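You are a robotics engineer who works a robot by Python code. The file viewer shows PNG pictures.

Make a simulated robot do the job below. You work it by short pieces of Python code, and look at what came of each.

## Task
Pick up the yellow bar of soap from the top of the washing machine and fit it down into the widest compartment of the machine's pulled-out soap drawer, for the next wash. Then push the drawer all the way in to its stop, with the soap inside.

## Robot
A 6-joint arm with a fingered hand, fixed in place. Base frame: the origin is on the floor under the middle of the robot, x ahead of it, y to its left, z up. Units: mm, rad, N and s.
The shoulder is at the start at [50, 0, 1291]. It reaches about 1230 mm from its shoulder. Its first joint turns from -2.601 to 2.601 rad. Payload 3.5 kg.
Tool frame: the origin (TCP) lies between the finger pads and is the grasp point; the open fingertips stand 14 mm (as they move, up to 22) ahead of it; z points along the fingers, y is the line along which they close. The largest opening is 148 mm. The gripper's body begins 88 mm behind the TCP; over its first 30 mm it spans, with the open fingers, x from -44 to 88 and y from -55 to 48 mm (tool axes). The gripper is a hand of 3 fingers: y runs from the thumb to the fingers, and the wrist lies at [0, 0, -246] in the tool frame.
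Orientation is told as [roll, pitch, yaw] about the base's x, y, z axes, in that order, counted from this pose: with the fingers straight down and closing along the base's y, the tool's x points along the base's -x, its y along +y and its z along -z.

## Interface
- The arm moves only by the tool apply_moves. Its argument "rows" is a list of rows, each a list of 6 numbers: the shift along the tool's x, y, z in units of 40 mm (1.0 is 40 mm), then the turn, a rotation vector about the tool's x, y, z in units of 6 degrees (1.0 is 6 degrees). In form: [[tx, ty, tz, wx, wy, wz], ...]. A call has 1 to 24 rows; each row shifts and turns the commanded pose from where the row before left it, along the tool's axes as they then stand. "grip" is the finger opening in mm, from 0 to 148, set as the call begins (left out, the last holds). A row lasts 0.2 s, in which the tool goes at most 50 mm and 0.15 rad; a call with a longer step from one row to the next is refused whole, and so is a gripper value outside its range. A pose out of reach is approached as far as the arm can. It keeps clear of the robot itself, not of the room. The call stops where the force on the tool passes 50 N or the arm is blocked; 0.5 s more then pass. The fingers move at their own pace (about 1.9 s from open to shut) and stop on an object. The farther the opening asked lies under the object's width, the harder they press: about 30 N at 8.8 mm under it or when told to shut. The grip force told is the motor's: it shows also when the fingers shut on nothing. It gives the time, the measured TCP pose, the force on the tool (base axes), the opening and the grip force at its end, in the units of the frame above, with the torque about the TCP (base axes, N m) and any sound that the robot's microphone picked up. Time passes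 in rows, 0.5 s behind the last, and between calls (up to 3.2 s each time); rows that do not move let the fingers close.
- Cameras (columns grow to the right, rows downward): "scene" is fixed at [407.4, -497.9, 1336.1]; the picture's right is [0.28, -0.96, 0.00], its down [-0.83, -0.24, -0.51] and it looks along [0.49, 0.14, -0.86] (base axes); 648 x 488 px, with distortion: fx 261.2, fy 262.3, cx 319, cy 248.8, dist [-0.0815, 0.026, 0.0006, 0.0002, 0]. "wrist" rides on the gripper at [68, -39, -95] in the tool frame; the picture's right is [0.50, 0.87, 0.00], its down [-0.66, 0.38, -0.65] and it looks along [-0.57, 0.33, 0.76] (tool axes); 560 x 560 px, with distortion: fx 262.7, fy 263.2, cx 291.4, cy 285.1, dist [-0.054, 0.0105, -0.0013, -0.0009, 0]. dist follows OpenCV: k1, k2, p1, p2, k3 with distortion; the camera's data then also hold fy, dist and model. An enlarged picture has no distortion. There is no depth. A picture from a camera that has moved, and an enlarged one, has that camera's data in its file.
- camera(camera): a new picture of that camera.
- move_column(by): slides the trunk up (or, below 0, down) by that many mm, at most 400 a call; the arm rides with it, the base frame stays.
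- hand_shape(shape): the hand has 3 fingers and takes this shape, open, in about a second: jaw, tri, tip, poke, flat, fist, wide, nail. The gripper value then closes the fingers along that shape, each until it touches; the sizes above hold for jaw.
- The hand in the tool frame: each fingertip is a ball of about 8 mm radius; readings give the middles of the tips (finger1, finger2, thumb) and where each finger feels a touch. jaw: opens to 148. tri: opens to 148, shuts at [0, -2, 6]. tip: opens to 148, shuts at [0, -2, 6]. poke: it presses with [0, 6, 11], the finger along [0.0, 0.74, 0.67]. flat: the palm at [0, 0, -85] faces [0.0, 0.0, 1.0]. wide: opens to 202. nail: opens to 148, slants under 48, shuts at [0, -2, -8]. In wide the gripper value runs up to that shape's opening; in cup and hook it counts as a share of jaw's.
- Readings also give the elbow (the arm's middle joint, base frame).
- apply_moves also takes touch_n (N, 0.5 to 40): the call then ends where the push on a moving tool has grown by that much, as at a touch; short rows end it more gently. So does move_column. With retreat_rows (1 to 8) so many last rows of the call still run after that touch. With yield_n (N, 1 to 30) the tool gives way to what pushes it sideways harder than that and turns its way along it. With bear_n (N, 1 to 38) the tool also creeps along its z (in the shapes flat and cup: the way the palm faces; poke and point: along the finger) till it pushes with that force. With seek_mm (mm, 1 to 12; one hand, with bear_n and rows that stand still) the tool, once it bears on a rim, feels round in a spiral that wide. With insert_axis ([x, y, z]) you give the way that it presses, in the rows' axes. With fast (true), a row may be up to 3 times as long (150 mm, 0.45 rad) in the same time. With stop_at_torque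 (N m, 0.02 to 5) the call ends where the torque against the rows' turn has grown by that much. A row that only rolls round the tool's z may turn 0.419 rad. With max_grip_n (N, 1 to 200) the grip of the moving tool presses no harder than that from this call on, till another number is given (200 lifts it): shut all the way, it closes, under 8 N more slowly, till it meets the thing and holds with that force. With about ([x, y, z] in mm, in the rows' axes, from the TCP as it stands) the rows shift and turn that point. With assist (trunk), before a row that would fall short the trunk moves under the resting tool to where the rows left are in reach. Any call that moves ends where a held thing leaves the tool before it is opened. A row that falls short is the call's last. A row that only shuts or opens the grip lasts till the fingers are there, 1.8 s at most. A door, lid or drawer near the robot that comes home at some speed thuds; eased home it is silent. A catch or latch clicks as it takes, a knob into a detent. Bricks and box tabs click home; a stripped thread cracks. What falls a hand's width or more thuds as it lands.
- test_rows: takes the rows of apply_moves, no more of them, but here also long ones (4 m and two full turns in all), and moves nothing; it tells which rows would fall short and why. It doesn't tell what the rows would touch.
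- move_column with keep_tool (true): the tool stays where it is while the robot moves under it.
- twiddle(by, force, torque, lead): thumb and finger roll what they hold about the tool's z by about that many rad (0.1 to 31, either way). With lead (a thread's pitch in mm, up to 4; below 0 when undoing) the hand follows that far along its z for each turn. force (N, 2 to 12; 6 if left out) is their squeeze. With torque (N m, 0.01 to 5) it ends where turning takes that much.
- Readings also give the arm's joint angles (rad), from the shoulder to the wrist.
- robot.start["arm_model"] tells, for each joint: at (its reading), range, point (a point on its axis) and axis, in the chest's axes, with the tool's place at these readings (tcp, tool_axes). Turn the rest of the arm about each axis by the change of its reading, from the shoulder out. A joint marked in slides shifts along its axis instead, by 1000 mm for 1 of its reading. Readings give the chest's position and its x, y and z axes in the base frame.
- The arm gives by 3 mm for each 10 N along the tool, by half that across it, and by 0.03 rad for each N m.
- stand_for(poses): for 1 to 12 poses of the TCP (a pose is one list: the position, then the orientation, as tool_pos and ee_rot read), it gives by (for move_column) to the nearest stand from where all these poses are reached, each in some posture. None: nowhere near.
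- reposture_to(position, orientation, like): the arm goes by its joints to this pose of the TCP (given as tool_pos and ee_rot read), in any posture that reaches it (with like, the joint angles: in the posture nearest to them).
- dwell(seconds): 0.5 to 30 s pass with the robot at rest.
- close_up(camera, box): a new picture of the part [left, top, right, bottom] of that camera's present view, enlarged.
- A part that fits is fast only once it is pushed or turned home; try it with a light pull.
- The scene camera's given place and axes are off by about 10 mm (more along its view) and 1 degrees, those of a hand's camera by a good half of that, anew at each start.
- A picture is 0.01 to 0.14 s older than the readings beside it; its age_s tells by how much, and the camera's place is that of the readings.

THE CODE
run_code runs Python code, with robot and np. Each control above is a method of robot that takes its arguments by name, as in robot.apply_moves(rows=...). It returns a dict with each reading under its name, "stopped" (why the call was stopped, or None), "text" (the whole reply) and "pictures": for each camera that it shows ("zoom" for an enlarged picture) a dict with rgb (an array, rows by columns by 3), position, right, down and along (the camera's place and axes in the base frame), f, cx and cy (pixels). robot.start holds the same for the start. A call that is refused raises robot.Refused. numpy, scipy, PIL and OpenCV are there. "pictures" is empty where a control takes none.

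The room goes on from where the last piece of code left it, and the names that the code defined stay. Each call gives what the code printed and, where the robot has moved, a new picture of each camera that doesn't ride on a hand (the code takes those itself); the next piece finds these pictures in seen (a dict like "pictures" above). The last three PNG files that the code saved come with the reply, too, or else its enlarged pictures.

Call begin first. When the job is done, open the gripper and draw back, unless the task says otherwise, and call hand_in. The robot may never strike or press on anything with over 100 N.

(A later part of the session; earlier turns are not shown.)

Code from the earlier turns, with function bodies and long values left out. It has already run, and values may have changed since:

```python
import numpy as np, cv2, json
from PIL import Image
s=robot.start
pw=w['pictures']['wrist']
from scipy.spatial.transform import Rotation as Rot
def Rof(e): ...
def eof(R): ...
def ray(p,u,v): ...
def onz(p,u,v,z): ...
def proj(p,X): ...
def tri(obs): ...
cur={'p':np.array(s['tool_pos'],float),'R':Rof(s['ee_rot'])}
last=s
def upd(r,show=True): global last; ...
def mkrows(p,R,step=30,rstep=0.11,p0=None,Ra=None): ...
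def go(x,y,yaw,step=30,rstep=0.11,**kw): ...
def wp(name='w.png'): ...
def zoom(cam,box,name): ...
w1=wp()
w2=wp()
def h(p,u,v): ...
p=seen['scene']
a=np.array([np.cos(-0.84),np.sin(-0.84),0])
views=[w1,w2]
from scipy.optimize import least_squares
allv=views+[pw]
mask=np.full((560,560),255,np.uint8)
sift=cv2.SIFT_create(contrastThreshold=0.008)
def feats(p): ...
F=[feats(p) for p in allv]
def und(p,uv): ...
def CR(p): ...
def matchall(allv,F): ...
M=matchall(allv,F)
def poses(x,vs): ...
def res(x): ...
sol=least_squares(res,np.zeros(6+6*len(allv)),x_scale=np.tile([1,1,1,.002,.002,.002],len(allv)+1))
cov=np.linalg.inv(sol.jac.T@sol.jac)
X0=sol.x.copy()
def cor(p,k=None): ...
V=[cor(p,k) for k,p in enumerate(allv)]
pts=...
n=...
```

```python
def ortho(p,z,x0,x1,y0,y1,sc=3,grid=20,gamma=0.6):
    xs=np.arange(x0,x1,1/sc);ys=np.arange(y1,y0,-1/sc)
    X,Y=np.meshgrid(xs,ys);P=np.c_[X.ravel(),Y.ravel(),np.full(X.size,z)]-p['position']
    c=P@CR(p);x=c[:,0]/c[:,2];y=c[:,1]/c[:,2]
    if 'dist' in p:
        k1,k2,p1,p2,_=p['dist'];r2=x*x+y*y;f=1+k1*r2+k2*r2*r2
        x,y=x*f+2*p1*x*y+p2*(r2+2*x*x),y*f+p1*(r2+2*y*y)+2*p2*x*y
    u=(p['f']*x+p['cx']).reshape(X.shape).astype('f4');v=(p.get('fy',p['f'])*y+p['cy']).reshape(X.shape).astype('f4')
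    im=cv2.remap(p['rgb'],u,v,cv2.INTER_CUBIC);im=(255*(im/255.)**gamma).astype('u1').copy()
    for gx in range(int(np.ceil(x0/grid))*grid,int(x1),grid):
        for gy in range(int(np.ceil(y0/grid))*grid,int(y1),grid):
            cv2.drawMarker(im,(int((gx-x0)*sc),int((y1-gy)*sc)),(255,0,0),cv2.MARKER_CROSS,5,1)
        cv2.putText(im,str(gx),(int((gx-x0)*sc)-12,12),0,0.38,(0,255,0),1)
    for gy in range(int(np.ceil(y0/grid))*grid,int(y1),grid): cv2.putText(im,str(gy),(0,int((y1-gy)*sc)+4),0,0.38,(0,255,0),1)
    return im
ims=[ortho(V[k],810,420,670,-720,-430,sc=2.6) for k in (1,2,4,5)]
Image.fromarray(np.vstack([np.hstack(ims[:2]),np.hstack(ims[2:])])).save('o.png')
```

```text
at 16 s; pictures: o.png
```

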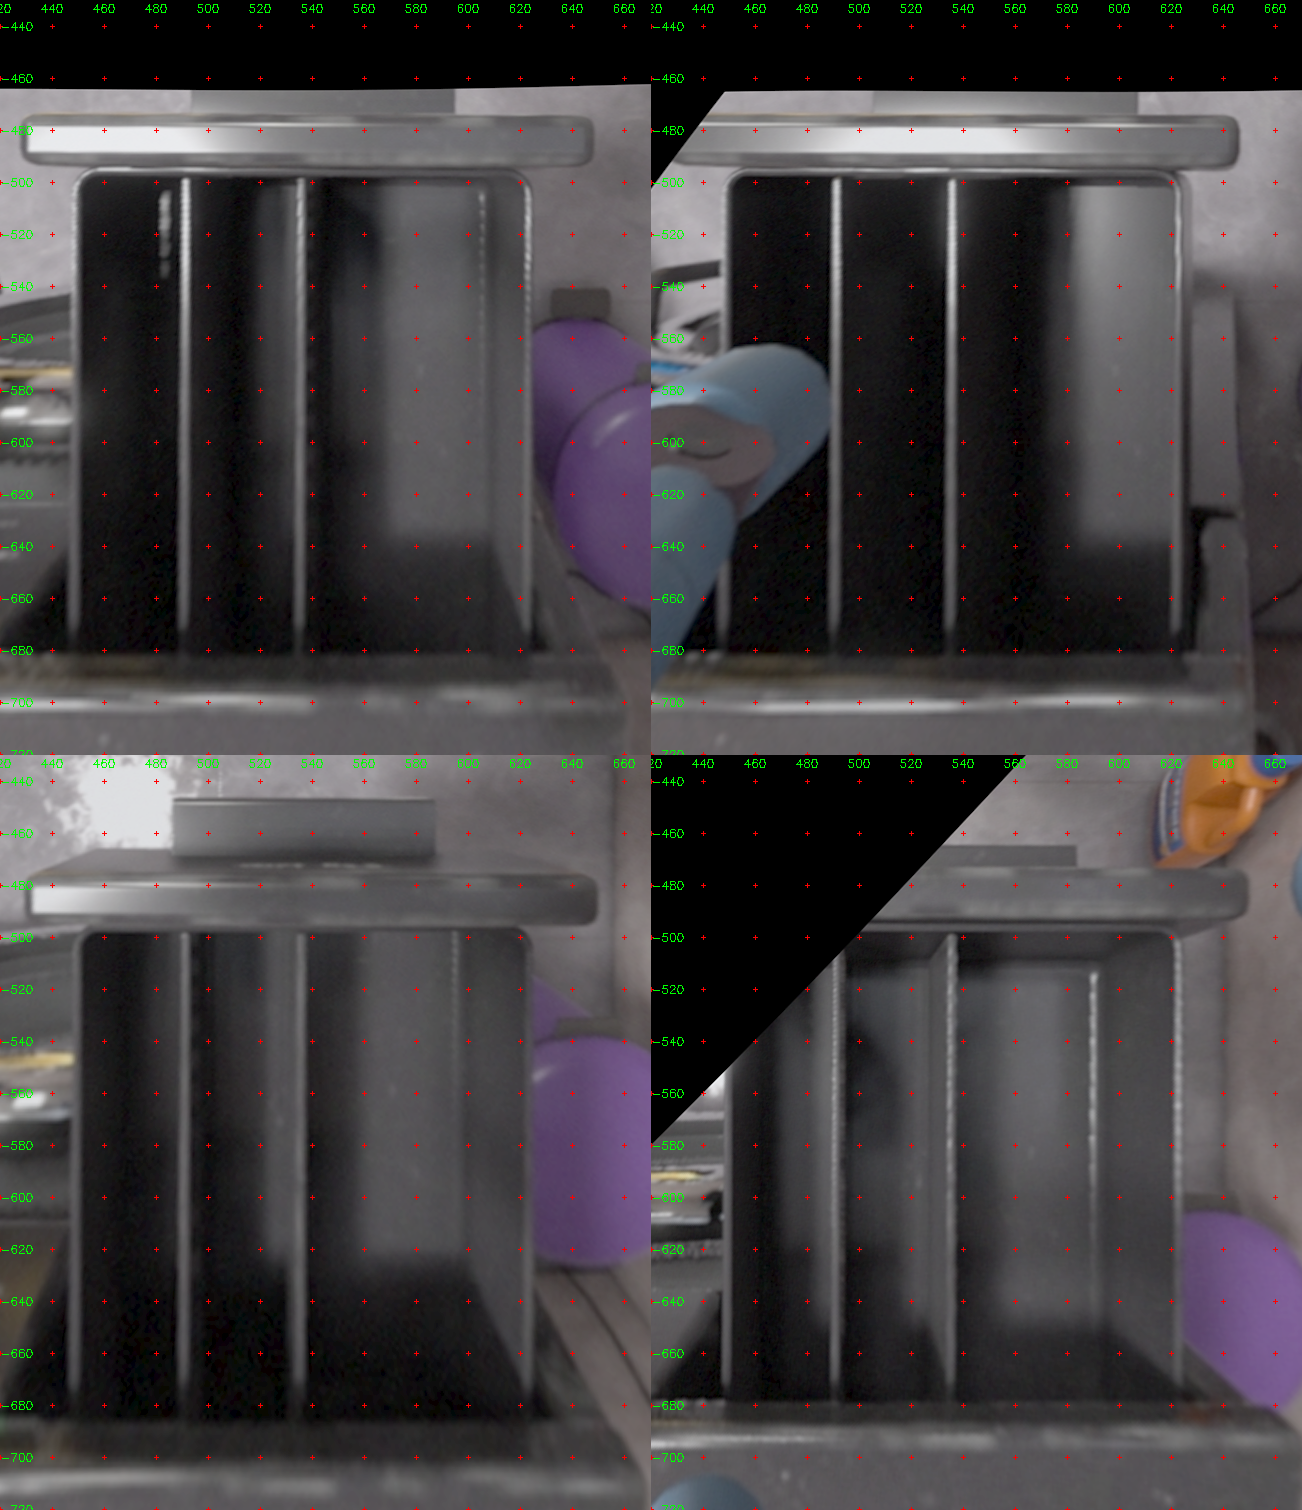

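```python
upd(robot.move_column(by=-15))
SV=[];SZ=[]
def soapview(tag):
    robot.dwell(seconds=0.5)
    p=wp('s%s.png'%tag); SV.append(p); return p
go(560,-760,-2.4); soapview(0)
go(500,-800,-2.094); soapview(1)
go(510,-860,-2.094); soapview(2)
```

```text
{'stopped': None, 'time_s': 16.9, 'tool_pos': [558.9, -598.7, 950.5], 'ee_rot': [0.004, -0.004, -1.3], 'force': [0.3, -0.1, 0.2], 'torque': [0.0, -0.03, -0.02], 'finger_gap': 147.7, 'gripper_force': 0.1, 'joint angles': [0.867, 0.0, 0.176, 0.169, 0.002, -1.564, -1.136]}
{'stopped': None, 'time_s': 19.7, 'tool_pos': [558.6, -761.6, 950.6], 'ee_rot': [-0.001, 0.002, -2.398], 'force': [0.7, -0.8, -0.5], 'torque': [0.01, 0.04, -0.01], 'finger_gap': 147.7, 'gripper_force': 0.2, 'joint angles': [0.981, 0.0, 0.241, 0.234, 0.002, -1.571, -0.154]}
{'stopped': None, 'time_s': 21.5, 'tool_pos': [500.6, -798.2, 948.7], 'ee_rot': [-0.001, -0.003, -2.093], 'force': [0.3, 0.3, -0.7], 'torque': [0.02, -0.04, -0.03], 'finger_gap': 147.7, 'gripper_force': 0.1, 'joint angles': [1.056, 0.0, 0.241, 0.236, -0.002, -1.571, -0.532]}
{'stopped': None, 'time_s': 23.2, 'tool_pos': [511.2, -861.4, 951.5], 'ee_rot': [-0.001, -0.003, -2.095], 'force': [-0.8, -0.1, 0.0], 'torque': [0.0, -0.03, 0.03], 'finger_gap': 147.7, 'gripper_force': 0.0, 'joint angles': [1.079, 0.0, 0.272, 0.265, -0.002, -1.573, -0.553]}
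at 24 s; pictures: scene, s0.png, s1.png, s2.png
```

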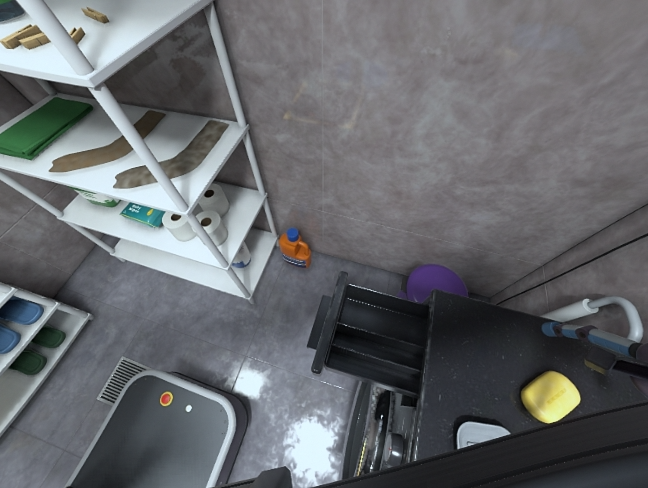

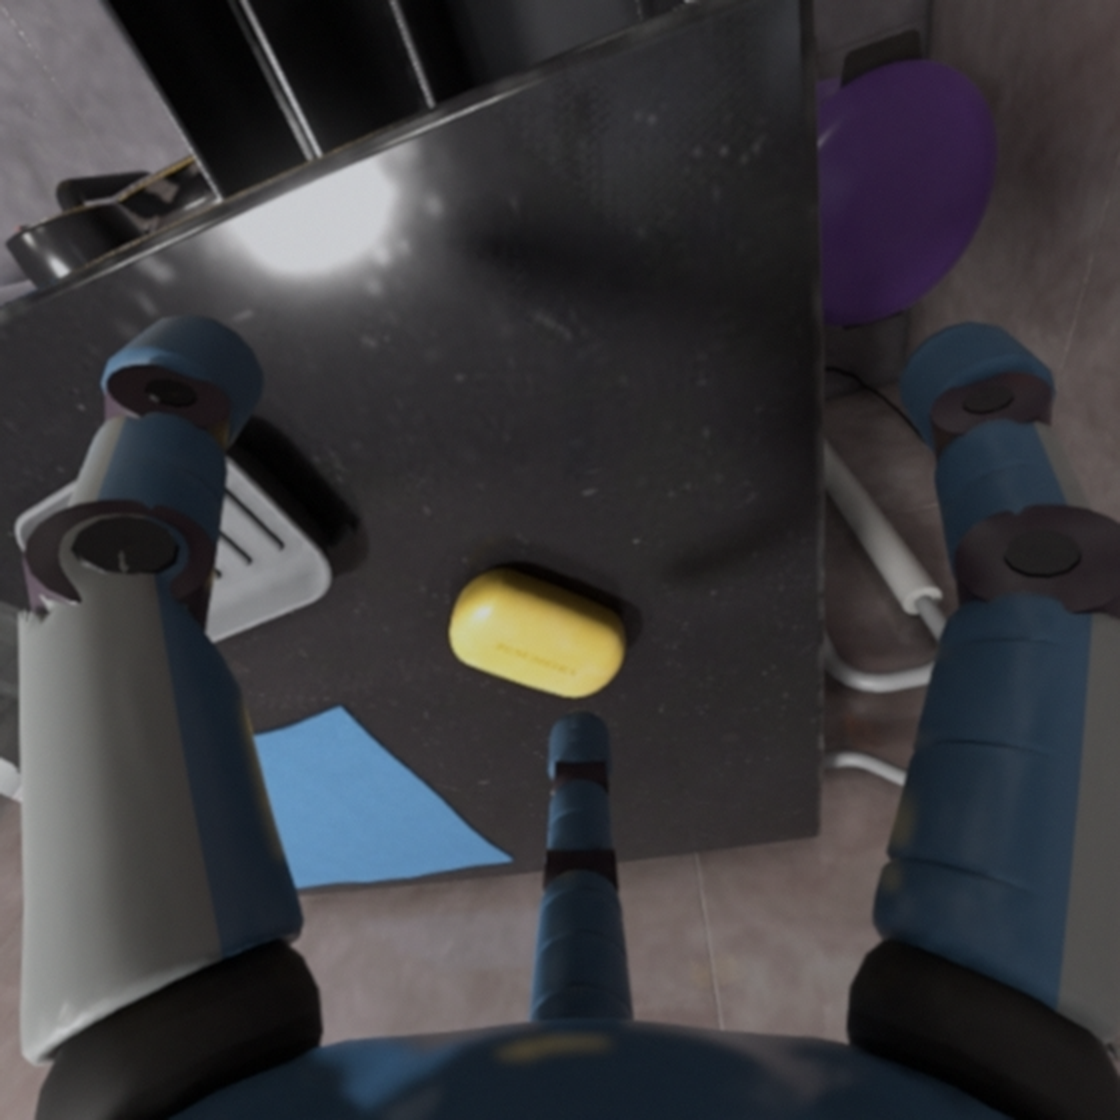

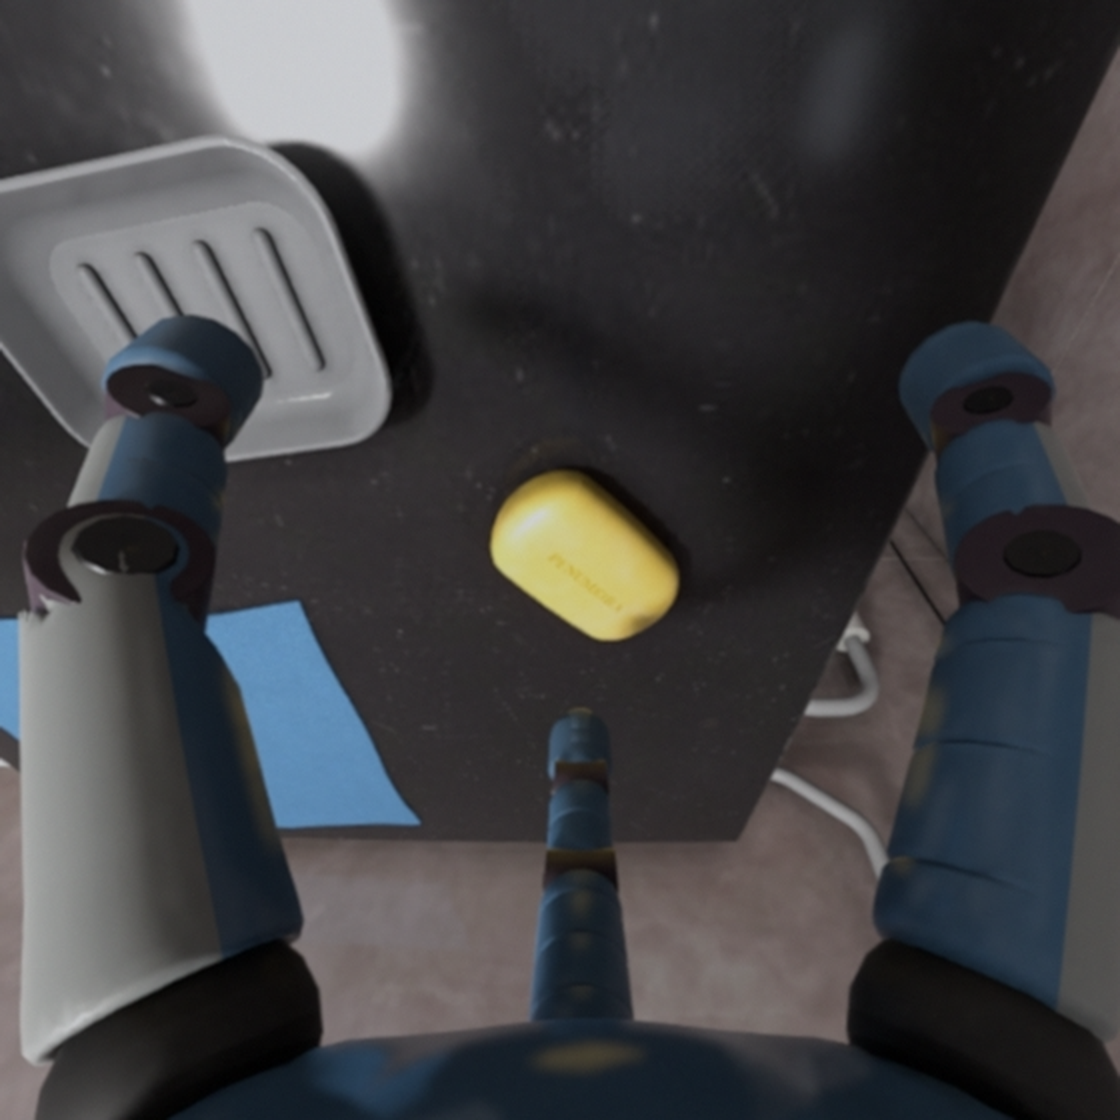

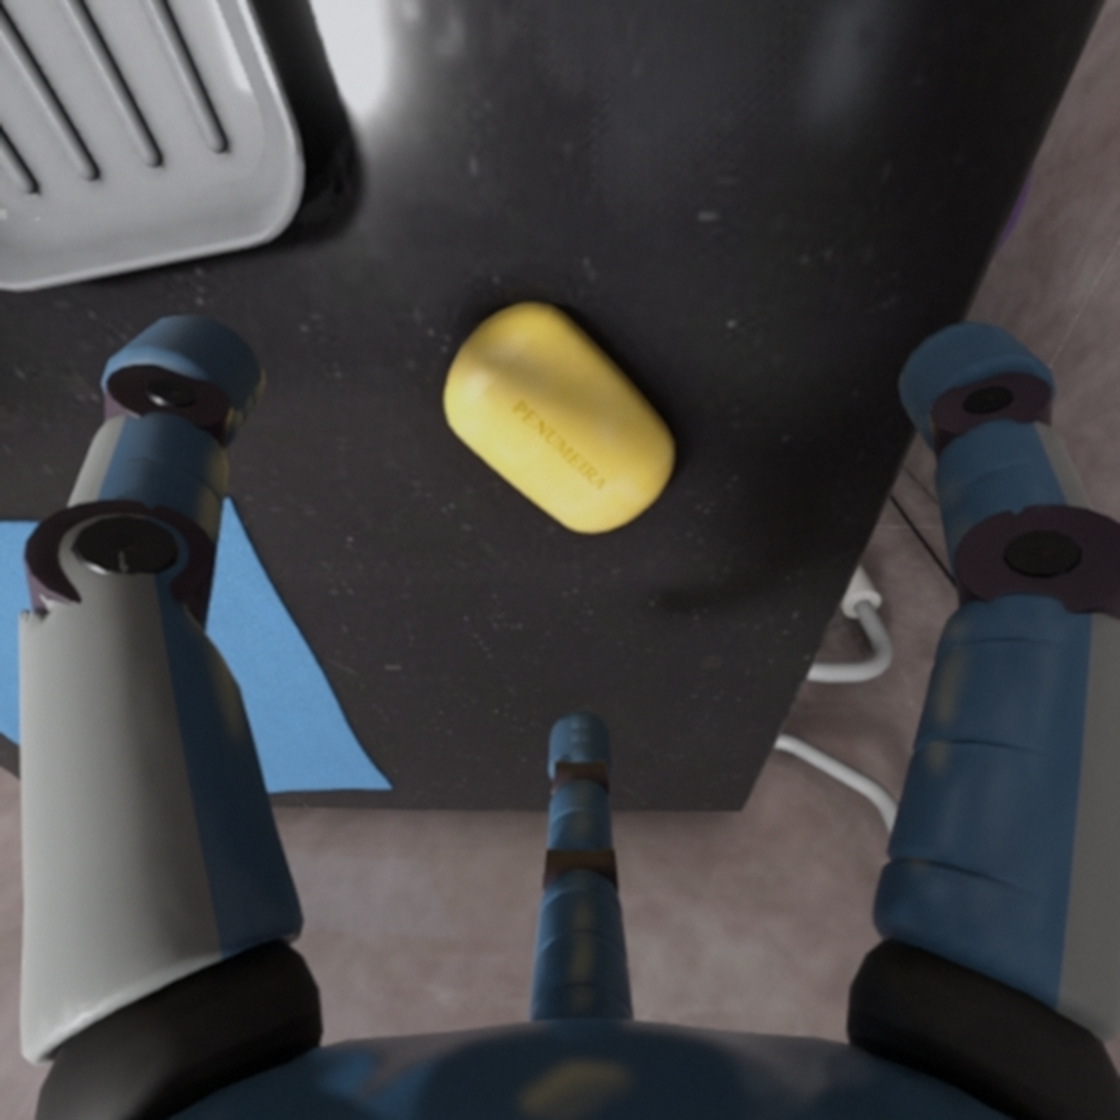

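```python
def soapcontour(p):
    im=cv2.resize(p['rgb'],None,fx=4,fy=4,interpolation=cv2.INTER_CUBIC).astype(float)
    yv=(im[...,0]+im[...,1])/2-im[...,2]
    m=((yv>38)&(im[...,1]>0.68*im[...,0])).astype('u1')
    cs,_=cv2.findContours(m,cv2.RETR_EXTERNAL,cv2.CHAIN_APPROX_NONE)
    c=max(cs,key=cv2.contourArea)[:,0].astype(float)
    return (c+0.5)/4-0.5
def planes(p,n=36):
    c=soapcontour(p);r=und(p,c)@CR(p).T
    m=r.mean(0);m/=np.linalg.norm(m);e1=np.cross(m,[1,0,0]);e1/=np.linalg.norm(e1);e2=np.cross(m,e1)
    q=np.c_[r@e1,r@e2]/(r@m)[:,None];out=[]
    for a in np.linspace(0,2*np.pi,n,endpoint=False):
        d=np.array([np.cos(a),np.sin(a)]);hh=(q@d).max();N=d[0]*e1+d[1]*e2-hh*m;N/=np.linalg.norm(N)
        out.append(np.r_[N,N@p['position']])
    return np.array(out)
SVc=[cor(p) for p in SV]+[V[1],V[2]]
PL=np.vstack([planes(p) for p in SVc])
def supp(x,N):
    cx,cy,cz,th,a,b,c,p,q=x
    n=N@Rot.from_euler('z',th).as_matrix();pd=p/(p-1);qd=q/(q-1)
    hh=((np.abs(a*n[:,0])**pd+np.abs(b*n[:,1])**pd)**(qd/pd)+np.abs(c*n[:,2])**qd)**(1/qd)
    return hh+N@[cx,cy,cz]
f=least_squares(lambda x:supp(x,PL[:,:3])-PL[:,3],[502,-866,865,-0.7,42,28,14,3.5,3])
print(f.x.round(3).tolist(),np.degrees(f.x[3]),f.fun.std())
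print(tri([h(SVc[0],498,647),h(SVc[1],551,556),h(SVc[2],516,406)]),tri([h(SVc[0],574,672),h(SVc[1],620,609),h(SVc[2],603,485)]))
print(tri([h(SVc[0],340,707),h(SVc[1],300,602)]),tri([h(SVc[0],513,859),h(SVc[1],421,824),h(SVc[2],393,787)]))
print(tri([h(SVc[0],589,492),h(SVc[1],708,407),h(SVc[2],708,216)]))
Image.fromarray(np.hstack([ortho(SVc[k],868,360,620,-960,-720,sc=2.6,gamma=0.9) for k in (1,2)])).save('o.png')
```

```text
[503.108, -864.444, 869.052, -0.836, 43.032, 26.59, 12.416, 3.113, 5.338] -47.89835213574244 1.2080754947588024
(array([ 489.8, -850.5,  882. ]), [1.0, 1.0, 0.2]) (array([ 518.2, -879.3,  882. ]), [0.4, 0.6, 0.4])
(array([ 363.2, -897.9,  859.6]), [0.1, 0.1]) (array([  369.8, -1157.6,   856.4]), [0.3, 0.5, 0.7])
(array([ 549.3, -801.6,  851.8]), [0.4, 0.6, 0.3])
at 24 s; pictures: o.png
```

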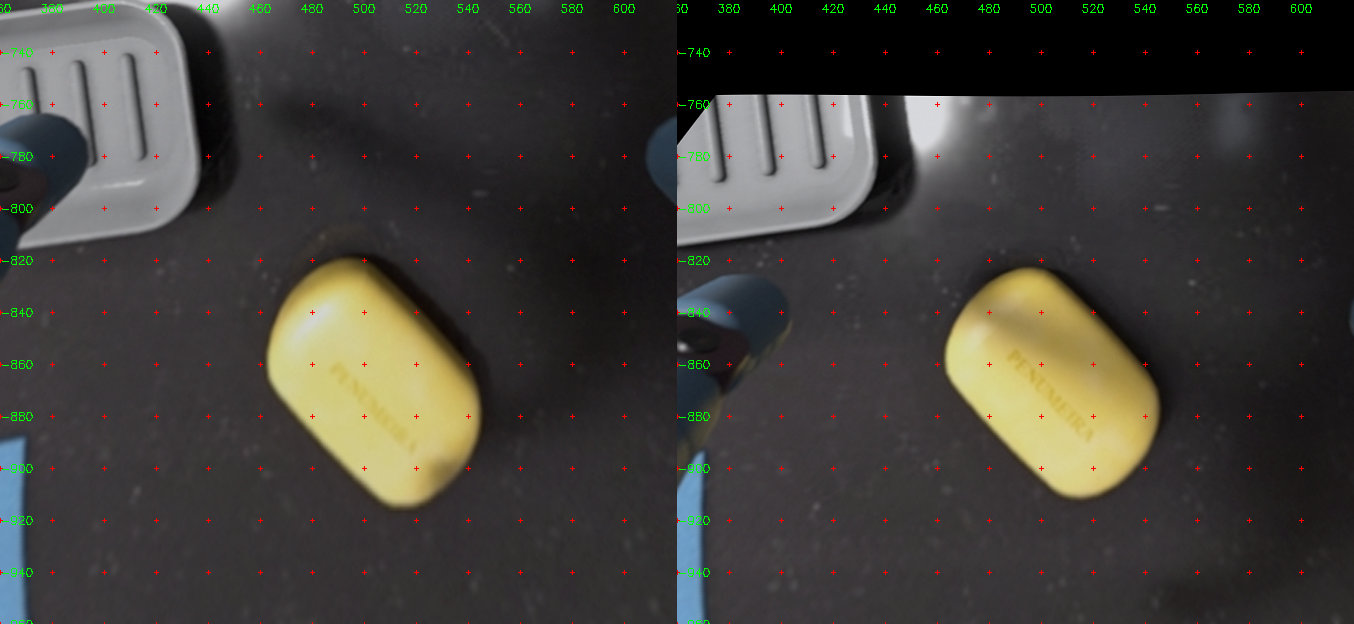

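```python
go(600,-720,-2.094)
for shp in ('tri','tip','nail','jaw'):
    r=robot.hand_shape(shape=shp)
    for g in (100,64):
        r=robot.apply_moves(rows=[[0]*6]*4,grip=g); print(shp,g,r['finger_gap'],r['fingertips'])
upd(r)
print(r['text'])
p64=wp()
```

```text
{'stopped': None, 'time_s': 25.5, 'tool_pos': [600.9, -719.5, 949.8], 'ee_rot': [-0.001, -0.004, -2.095], 'force': [0.5, -0.2, -0.2], 'torque': [-0.02, 0.04, 0.0], 'finger_gap': 147.7, 'gripper_force': 0.1, 'joint angles': [0.916, 0.0, 0.236, 0.23, -0.003, -1.571, -0.391]}
tri 100 101.9 [[50.6, 29.3, 6.0], [-49.8, 29.3, 6.0], [-0.3, -59.3, 6.0]]
tri 64 63.0 [[34.2, 20.0, 4.9], [-34.0, 20.0, 6.4], [-0.3, -40.1, 5.6]]
tip 100 98.7 [[50.4, 29.1, 5.4], [-50.0, 28.6, 5.7], [0.4, -58.3, 5.7]]
tip 64 63.8 [[33.5, 20.2, 5.9], [-33.1, 19.4, 5.9], [0.0, -40.4, 6.0]]
nail 100 99.7 [[50.6, 28.6, 5.9], [-49.7, 29.2, 5.8], [-0.2, -57.7, 6.0]]
nail 64 62.8 [[35.0, 20.6, 1.0], [-35.0, 20.1, 0.7], [-0.3, -40.0, 0.8]]
jaw 100 97.7 [[49.6, 29.0, 5.5], [-49.8, 29.4, 5.6], [0.5, -57.7, 6.1]]
jaw 64 62.7 [[35.0, 20.6, 5.7], [-35.6, 20.0, 5.5], [-0.1, -39.9, 5.6]]
{'stopped': None, 'time_s': 45.9, 'tool_pos': [601.1, -719.4, 949.8], 'ee_rot': [-0.001, -0.003, -2.095], 'force': [0.3, 0.7, 0.3], 'torque': [0.02, -0.03, 0.03], 'finger_gap': 62.7, 'gripper_force': 0.0, 'joint angles': [0.916, 0.0, 0.236, 0.23, -0.003, -1.571, -0.393]}
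time_s: 45.9
tool_pos: [601.1, -719.4, 949.8]
ee_rot: [-0.001, -0.003, -2.095]
force: [0.3, 0.7, 0.3]
mean force: [-0.07, 0.08, -0.11]
torque: [0.02, -0.03, 0.03]
finger_gap: 62.7
gripper_force: 0.0
shape: jaw
fingertips: [[35.0, 20.6, 5.7], [-35.6, 20.0, 5.5], [-0.1, -39.9, 5.6]]
joint angles: [0.916, 0.0, 0.236, 0.23, -0.003, -1.571, -0.393]
elbow: [539.5, -642.3, 1195.2]
joints allow a turn about the tool's z of: [3.316, -2.618]
trunk travel left (down, up): [-711.0, 259.0]
chest position: [0.5, -0.5, 1195.4]
chest axes: [[1.0, 0.0, 0.0], [0.0, 1.0, 0.0001], [0.0, -0.0001, 1.0]]
at 46 s; pictures: scene, w.png
```

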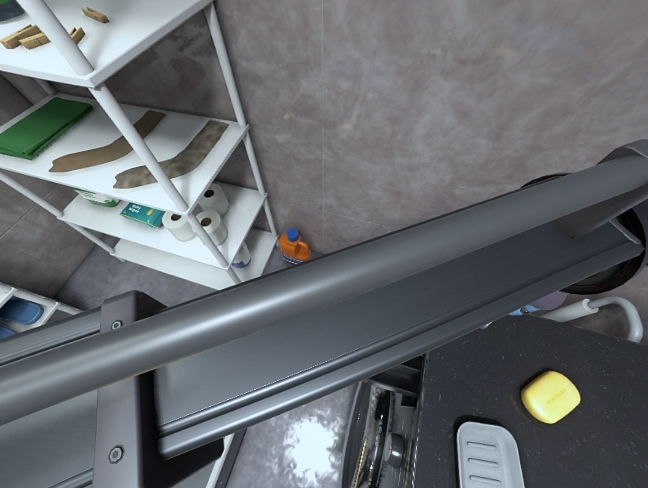

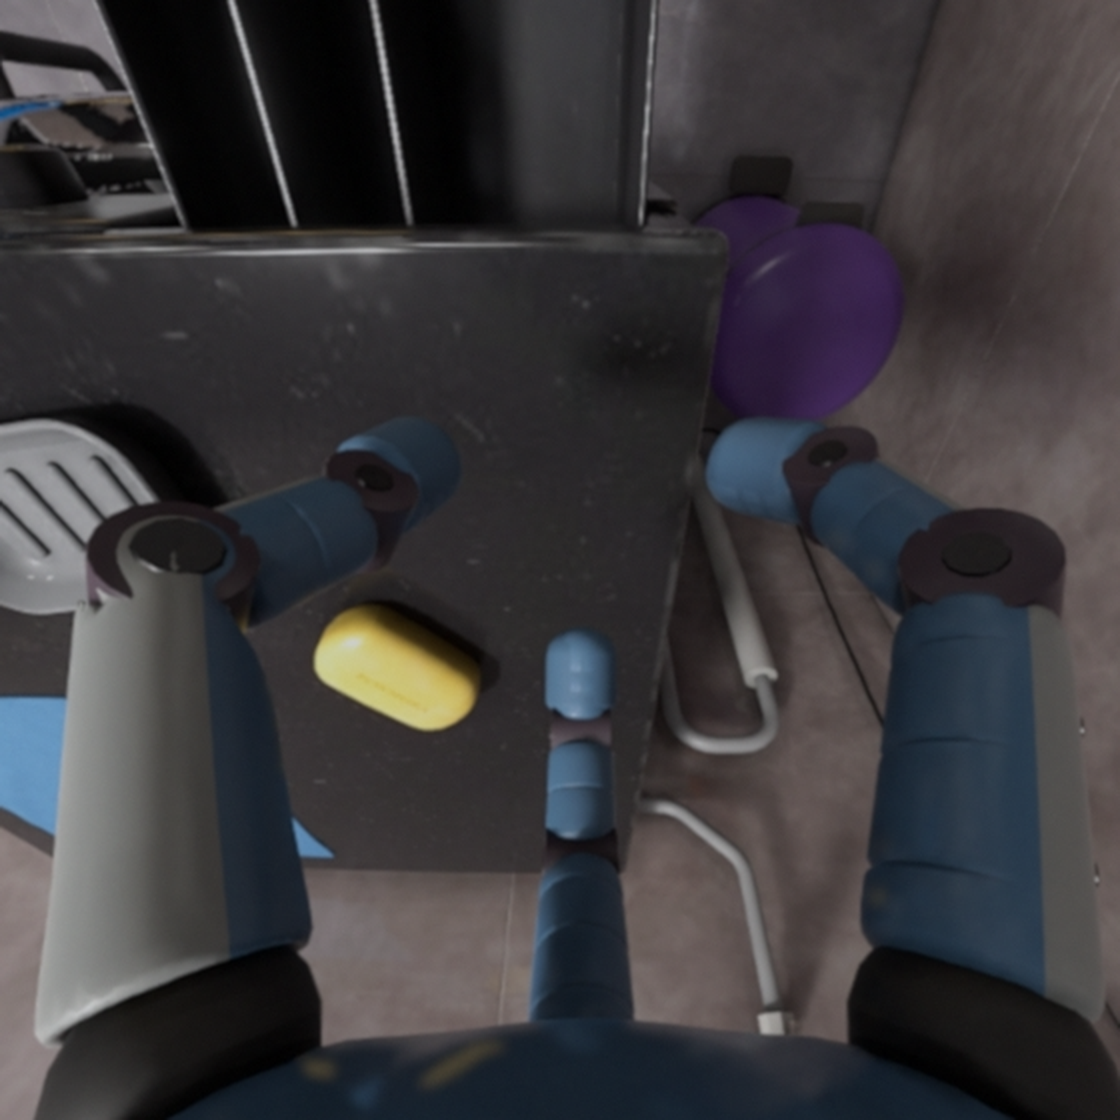

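```python
pc=cor(p64)
def totool(X): return cur['R'].T@(X-cur['p'])
def fingerpt(p,u,v,az,off):
    o,r=ray(*h(p,u,v));o=totool(o);r=cur['R'].T@r
    e=np.array([np.cos(az),np.sin(az),0]);n=np.array([-e[1],e[0],0]);n*=np.sign(n@o)
    t=(off-o@n)/(r@n);X=o+t*r;return round(X@e,1),round(X[2],1)
for off in (8,10):
    print('f1',[fingerpt(pc,*uv,np.radians(30),off) for uv in [(828,453),(976,554)]],'thumb',[fingerpt(pc,*uv,np.radians(-90),off) for uv in [(373,477),(178,544)]])
print(fingerpt(pc,752,468,np.radians(30),0),fingerpt(pc,415,462,np.radians(-90),0))
# plan-view search
a,b,pp=43,27,3.1
t=np.linspace(0,2*np.pi,1440,endpoint=False)
B=np.c_[a*np.sign(np.cos(t))*np.abs(np.cos(t))**(2/pp),b*np.sign(np.sin(t))*np.abs(np.sin(t))**(2/pp)]
N=np.c_[np.sign(B[:,0])*np.abs(B[:,0]/a)**(pp-1)/a,np.sign(B[:,1])*np.abs(B[:,1]/b)**(pp-1)/b];N/=np.linalg.norm(N,axis=1,keepdims=True)
O=B+8*N;ang=np.arctan2(O[:,1],O[:,0]);rad=np.linalg.norm(O,axis=1)
def sd(P): return np.linalg.norm(P,axis=1)-np.interp(np.arctan2(P[:,1],P[:,0]),ang,rad,period=2*np.pi)
for th in range(0,31,5):
    E=np.array([[np.cos(np.radians(th+k*120)),np.sin(np.radians(th+k*120))] for k in range(3)])
    x=least_squares(lambda x:sd(x[:2]+x[2]*E),[0,0,42]).x
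    T=x[:2]+x[2]*E
    n=np.array([N[np.argmin(np.linalg.norm(O-q,axis=1))] for q in T])
    best=[]
    for ph in np.radians(np.arange(0,180,1)):
        d=np.array([np.cos(ph),np.sin(ph)]);best.append((max((T@d).max()+8,(B@d).max())-min((T@d).min()-8,(B@d).min()),np.degrees(ph)))
    print(th,x,'width',np.round(min(best),1),'normal vs radial',np.degrees(np.arccos((n*E).sum(1))))
```

```text
f1 [(np.float64(55.8), np.float64(-9.6)), (np.float64(63.2), np.float64(-42.7))] thumb [(np.float64(47.5), np.float64(-11.4)), (np.float64(64.0), np.float64(-41.4))]
f1 [(np.float64(55.3), np.float64(-12.4)), (np.float64(62.4), np.float64(-44.4))] thumb [(np.float64(47.3), np.float64(-14.1)), (np.float64(63.2), np.float64(-43.1))]
(np.float64(43.5), np.float64(7.7)) (np.float64(42.5), np.float64(10.8))
0 [10.7 -0.  40.3] width [ 78.4 117. ] normal vs radial [ 0.  28.6 28.6]
5 [10.6  1.7 40.4] width [76.7 65. ] normal vs radial [ 2.5 32.4 24.3]
10 [10.2  3.4 40.8] width [77.2 70. ] normal vs radial [ 0.5 35.7 19.8]
15 [ 9.1  5.  41.4] width [78.1 75. ] normal vs radial [ 4.9 38.  15. ]
20 [ 7.   6.4 42. ] width [79. 80.] normal vs radial [13.3 38.7 10. ]
25 [ 3.9  7.4 42.6] width [79.9 85. ] normal vs radial [22.7 36.6  5. ]
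30 [ 0.   7.8 42.8] width [80.3 90. ] normal vs radial [31.1 31.1  0. ]
at 46 s; pictures: none, as the robot has not moved
```

```python
ims=[]
for shp,gs in (('tri',(64,)),('tip',(64,)),('wide',(64,)),('flat',(None,100,50))):
    r=robot.hand_shape(shape=shp); print(shp,'open',r['finger_gap'],r['fingertips'])
    for g in gs:
        try:
            if g is not None: r=robot.apply_moves(rows=[[0]*6]*8,grip=g)
        except robot.Refused as e: print(e)
        print(shp,g,r['finger_gap'],r['fingertips'])
        ims.append(robot.camera(camera='wrist')['pictures']['wrist']['rgb'])
upd(r)
Image.fromarray(np.vstack([np.hstack(ims[:3]),np.hstack(ims[3:])])).save('shapes.png')
```

```text
tri open 142.9 [[71.3, 41.0, 6.1], [-71.1, 40.9, 6.2], [-0.2, -82.1, 6.2]]
tri 64 64.9 [[35.0, 19.7, 5.8], [-34.7, 19.6, 6.2], [0.3, -40.4, 5.8]]
tip open 138.3 [[69.7, 39.4, 5.9], [-69.8, 40.0, 5.6], [-0.3, -81.0, 6.5]]
tip 64 63.2 [[33.4, 19.9, 5.5], [-33.9, 20.5, 6.2], [-1.0, -39.7, 6.6]]
wide open 173.1 [[94.9, 54.9, -10.5], [-94.4, 55.3, -11.0], [0.3, -104.2, -8.5]]
wide 64 64.4 [[33.8, 19.5, 6.0], [-34.3, 19.9, 6.4], [0.2, -39.6, 6.1]]
flat open 0.0 [[15.0, 13.3, 14.5], [-18.1, 9.3, 15.4], [-0.3, 30.9, -8.4]]
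flat None 0.0 [[15.0, 13.3, 14.5], [-18.1, 9.3, 15.4], [-0.3, 30.9, -8.4]]
flat 100 0.0 [[13.1, 11.4, 15.6], [-15.2, 8.4, 15.8], [-0.1, 33.1, -10.2]]
flat 50 0.0 [[13.1, 11.4, 15.6], [-15.2, 8.4, 15.8], [-0.1, 33.1, -10.2]]
{'stopped': None, 'time_s': 74.8, 'tool_pos': [601.1, -719.4, 949.8], 'ee_rot': [-0.001, -0.003, -2.095], 'force': [-0.1, -1.2, -0.2], 'torque': [0.01, -0.02, 0.0], 'finger_gap': 0.0, 'gripper_force': 0.1, 'joint angles': [0.916, 0.0, 0.237, 0.23, -0.003, -1.571, -0.393]}
at 75 s; pictures: scene, shapes.png
```

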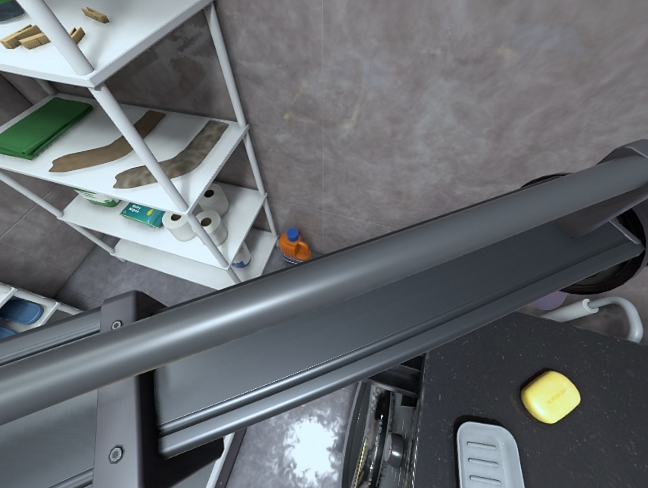

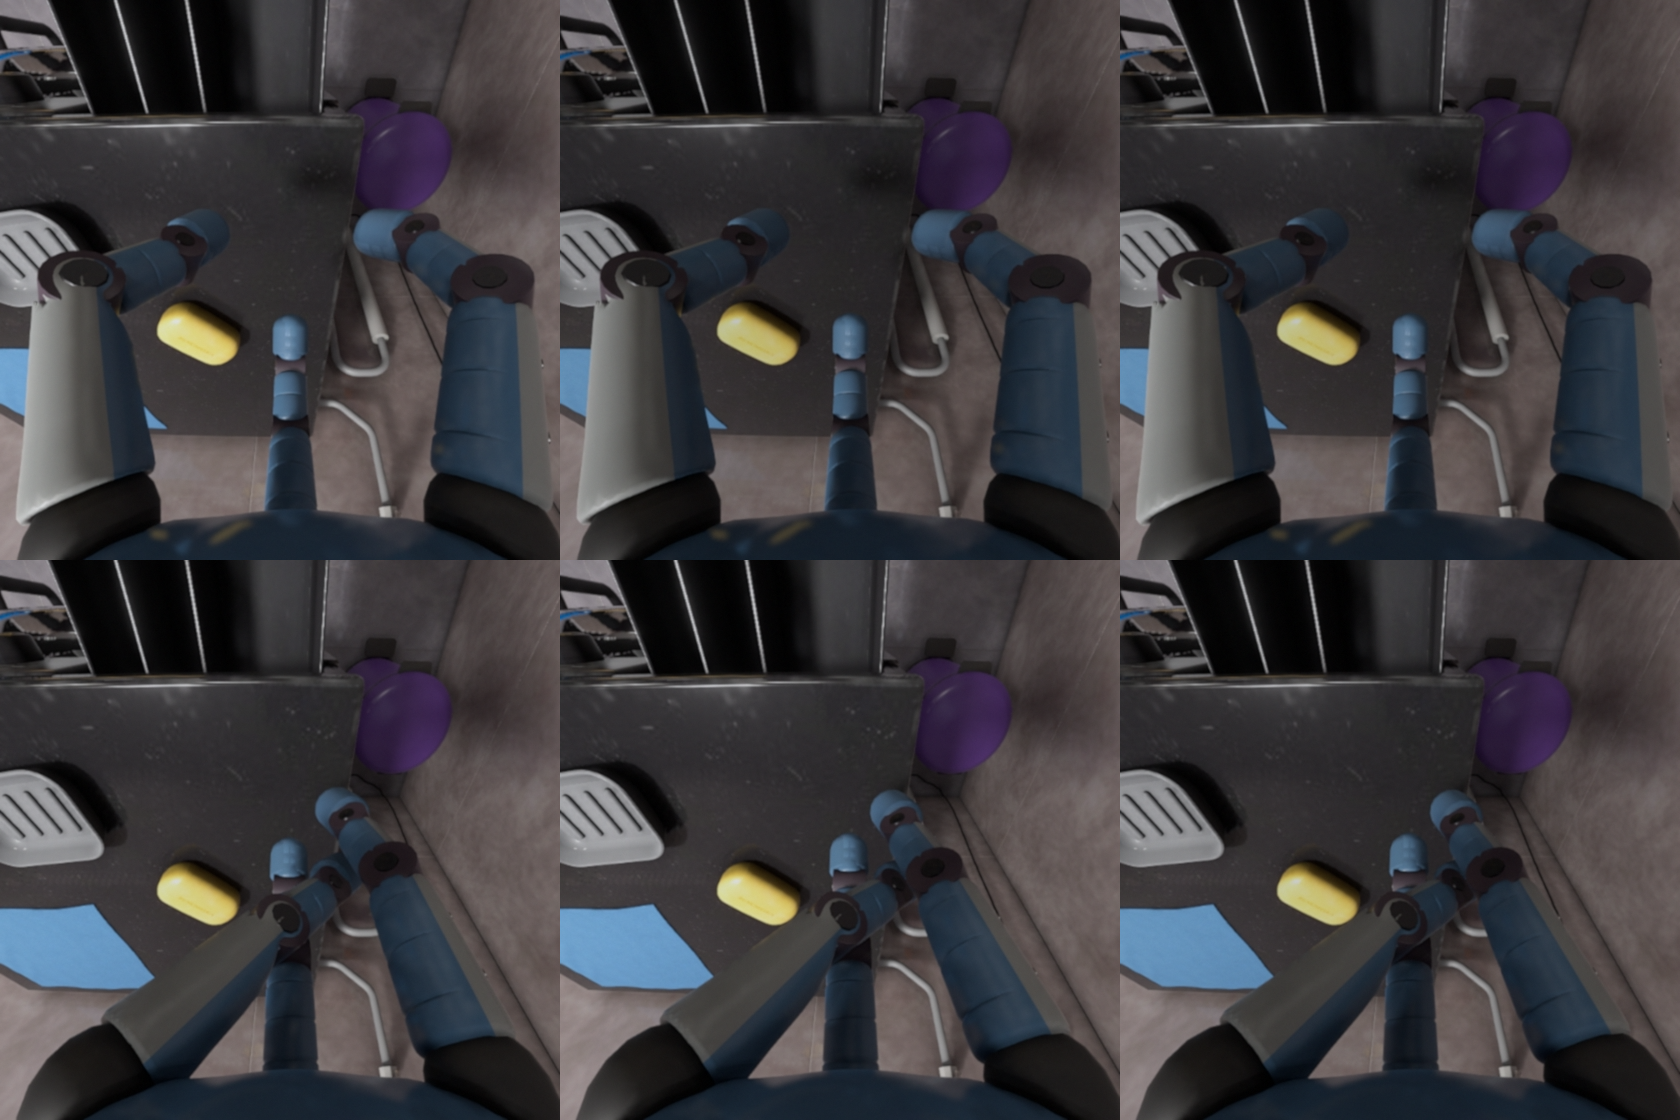

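```python
go(585,-740,-np.pi)
upd(robot.move_column(by=-55))
r=upd(robot.move_column(by=-30,touch_n=2)); print(r['text'])
upd(robot.move_column(by=40))
go(579.5,-575,-np.pi)
pf=wp()
```

```text
{'stopped': None, 'time_s': 77.3, 'tool_pos': [582.4, -741.1, 951.3], 'ee_rot': [-0.001, 0.0, 3.139], 'force': [-0.2, -0.1, -0.5], 'torque': [-0.04, 0.01, -0.02], 'finger_gap': 0.0, 'gripper_force': 0.1, 'joint angles': [0.948, 0.0, 0.239, 0.232, 0.002, -1.569, 0.627]}
{'stopped': None, 'time_s': 78.5, 'tool_pos': [582.4, -739.7, 894.0], 'ee_rot': [-0.001, 0.0, 3.139], 'force': [0.6, 0.5, -0.2], 'torque': [0.01, 0.02, 0.0], 'finger_gap': 0.0, 'gripper_force': 0.0, 'joint angles': [0.948, 0.0, 0.239, 0.232, 0.002, -1.569, 0.625]}
{'stopped': 'the force on the tool changed by as much as was asked; the commanded pose is now the measured one', 'time_s': 80.7, 'tool_pos': [583.8, -740.0, 873.1], 'ee_rot': [0.006, 0.003, 3.14], 'force': [-0.6, -0.2, 3.6], 'torque': [-0.07, -0.01, -0.01], 'finger_gap': 0.0, 'gripper_force': 0.2, 'joint angles': [0.946, 0.0, 0.239, 0.232, 0.0, -1.564, 0.625]}
time_s: 80.7
tool_pos: [583.8, -740.0, 873.1]
ee_rot: [0.006, 0.003, 3.14]
force: [-0.6, -0.2, 3.6]
torque: [-0.07, -0.01, -0.01]
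finger_gap: 0.0
gripper_force: 0.2
shape: flat
fingertips: [[13.1, 11.4, 15.6], [-15.2, 8.4, 15.8], [-0.1, 33.1, -10.2]]
touch: [[19.2, 9.8, 24.1], [-17.8, 10.1, 23.5], -]
joint angles: [0.946, 0.0, 0.239, 0.232, 0.0, -1.564, 0.625]
elbow: [524.4, -660.3, 1119.3]
trunk travel left (down, up): [-634.0, 336.0]
chest position: [-0.4, 0.1, 1118.5]
chest axes: [[1.0, 0.0, 0.0002], [0.0, 1.0, -0.0002], [-0.0002, 0.0002, 1.0]]
stopped: the force on the tool changed by as much as was asked; the commanded pose is now the measured one
{'stopped': None, 'time_s': 82.0, 'tool_pos': [583.4, -739.8, 913.1], 'ee_rot': [0.001, 0.001, 3.14], 'force': [-0.4, -0.2, -0.7], 'torque': [-0.02, 0.03, -0.01], 'finger_gap': 0.0, 'gripper_force': 0.0, 'joint angles': [0.948, 0.0, 0.239, 0.234, 0.002, -1.569, 0.625]}
{'stopped': None, 'time_s': 83.9, 'tool_pos': [579.2, -576.7, 913.5], 'ee_rot': [0.003, 0.001, 3.14], 'force': [-0.6, 0.5, 0.4], 'torque': [0.01, 0.01, -0.03], 'finger_gap': 0.0, 'gripper_force': 0.1, 'joint angles': [0.829, 0.0, 0.173, 0.168, 0.0, -1.569, 0.744]}
at 84 s; pictures: scene, w.png
```

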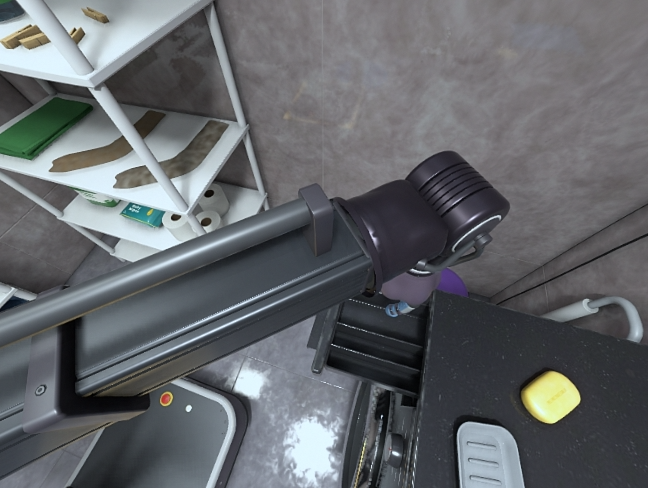

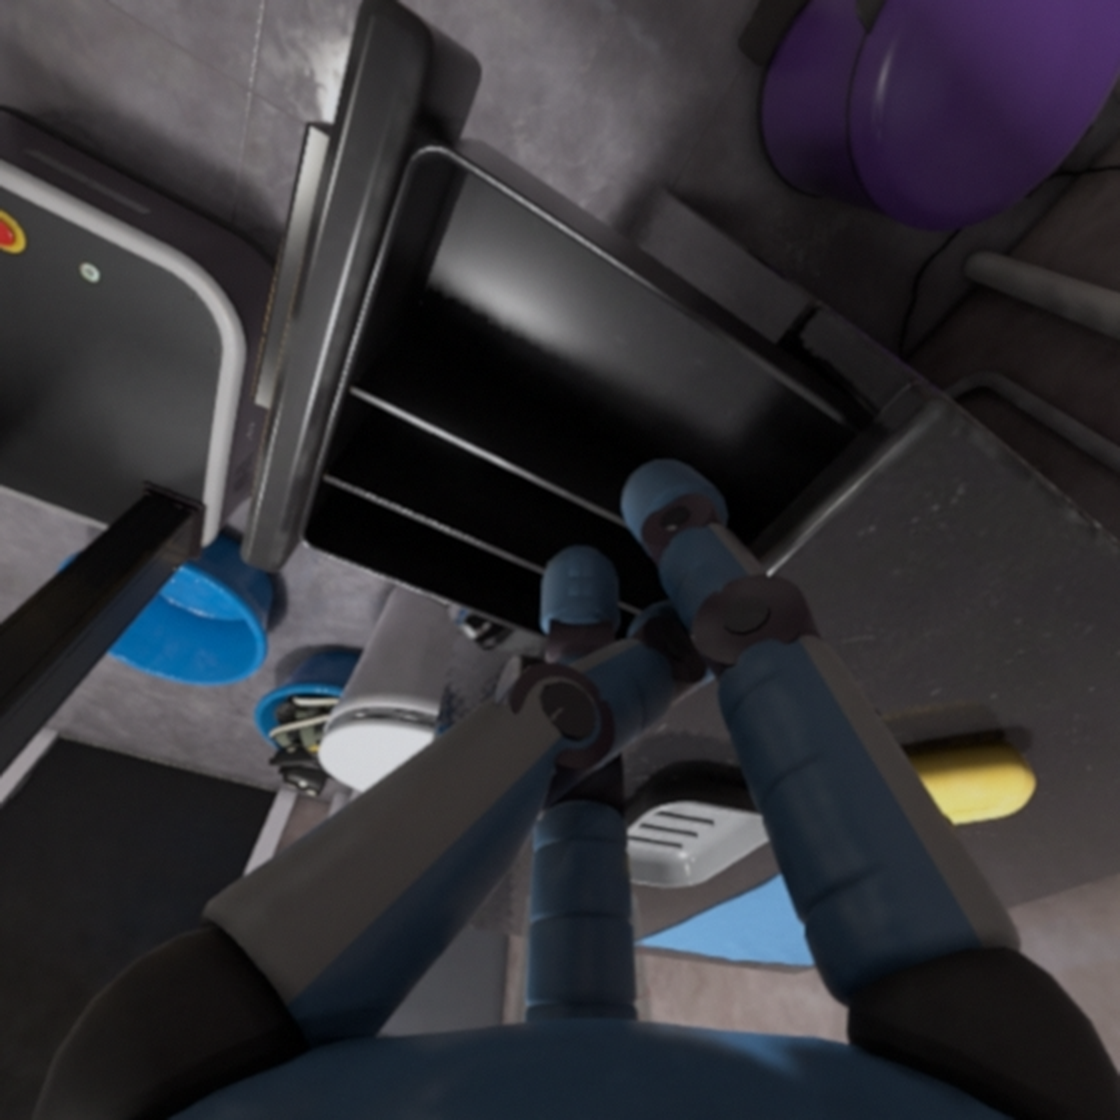

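```python
r=upd(robot.move_column(by=-70,touch_n=2.5))
if not r['stopped']:
    r=upd(robot.move_column(by=-85,touch_n=2)); print(r['text'])
pf2=wp()
upd(robot.move_column(by=940-cur['p'][2]))
```

```text
{'stopped': None, 'time_s': 88.7, 'tool_pos': [579.4, -576.1, 843.2], 'ee_rot': [0.001, 0.001, 3.14], 'force': [-1.1, -0.1, 0.1], 'torque': [-0.02, 0.0, -0.03], 'finger_gap': 0.0, 'gripper_force': 0.1, 'joint angles': [0.829, 0.0, 0.175, 0.169, 0.002, -1.569, 0.744]}
{'stopped': 'the force on the tool changed by as much as was asked; the commanded pose is now the measured one', 'time_s': 94.2, 'tool_pos': [578.6, -575.2, 764.3], 'ee_rot': [0.003, 0.004, 3.14], 'force': [0.5, 0.3, 4.4], 'torque': [-0.01, -0.04, 0.0], 'finger_gap': 0.0, 'gripper_force': 0.1, 'joint angles': [0.829, 0.0, 0.173, 0.168, 0.0, -1.566, 0.744]}
time_s: 94.2
tool_pos: [578.6, -575.2, 764.3]
ee_rot: [0.003, 0.004, 3.14]
force: [0.5, 0.3, 4.4]
torque: [-0.01, -0.04, 0.0]
finger_gap: 0.0
gripper_force: 0.1
shape: flat
fingertips: [[12.8, 12.7, 15.4], [-15.2, 8.4, 15.8], [-0.1, 33.1, -10.2]]
touch: [[18.1, 10.7, 23.1], [-18.0, 9.4, 23.2], -]
joint angles: [0.829, 0.0, 0.173, 0.168, 0.0, -1.566, 0.744]
elbow: [512.8, -501.3, 1012.0]
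trunk travel left (down, up): [-525.0, 445.0]
chest position: [-0.5, -0.8, 1009.8]
chest axes: [[1.0, 0.0, 0.0002], [0.0, 1.0, -0.0002], [-0.0002, 0.0002, 1.0]]
stopped: the force on the tool changed by as much as was asked; the commanded pose is now the measured one
{'stopped': None, 'time_s': 96.7, 'tool_pos': [577.8, -577.6, 939.7], 'ee_rot': [0.0, 0.002, 3.139], 'force': [-0.3, -0.4, 0.0], 'torque': [0.0, -0.02, 0.01], 'finger_gap': 0.0, 'gripper_force': 0.1, 'joint angles': [0.829, 0.0, 0.173, 0.168, 0.002, -1.569, 0.744]}
at 97 s; pictures: scene, w.png
```

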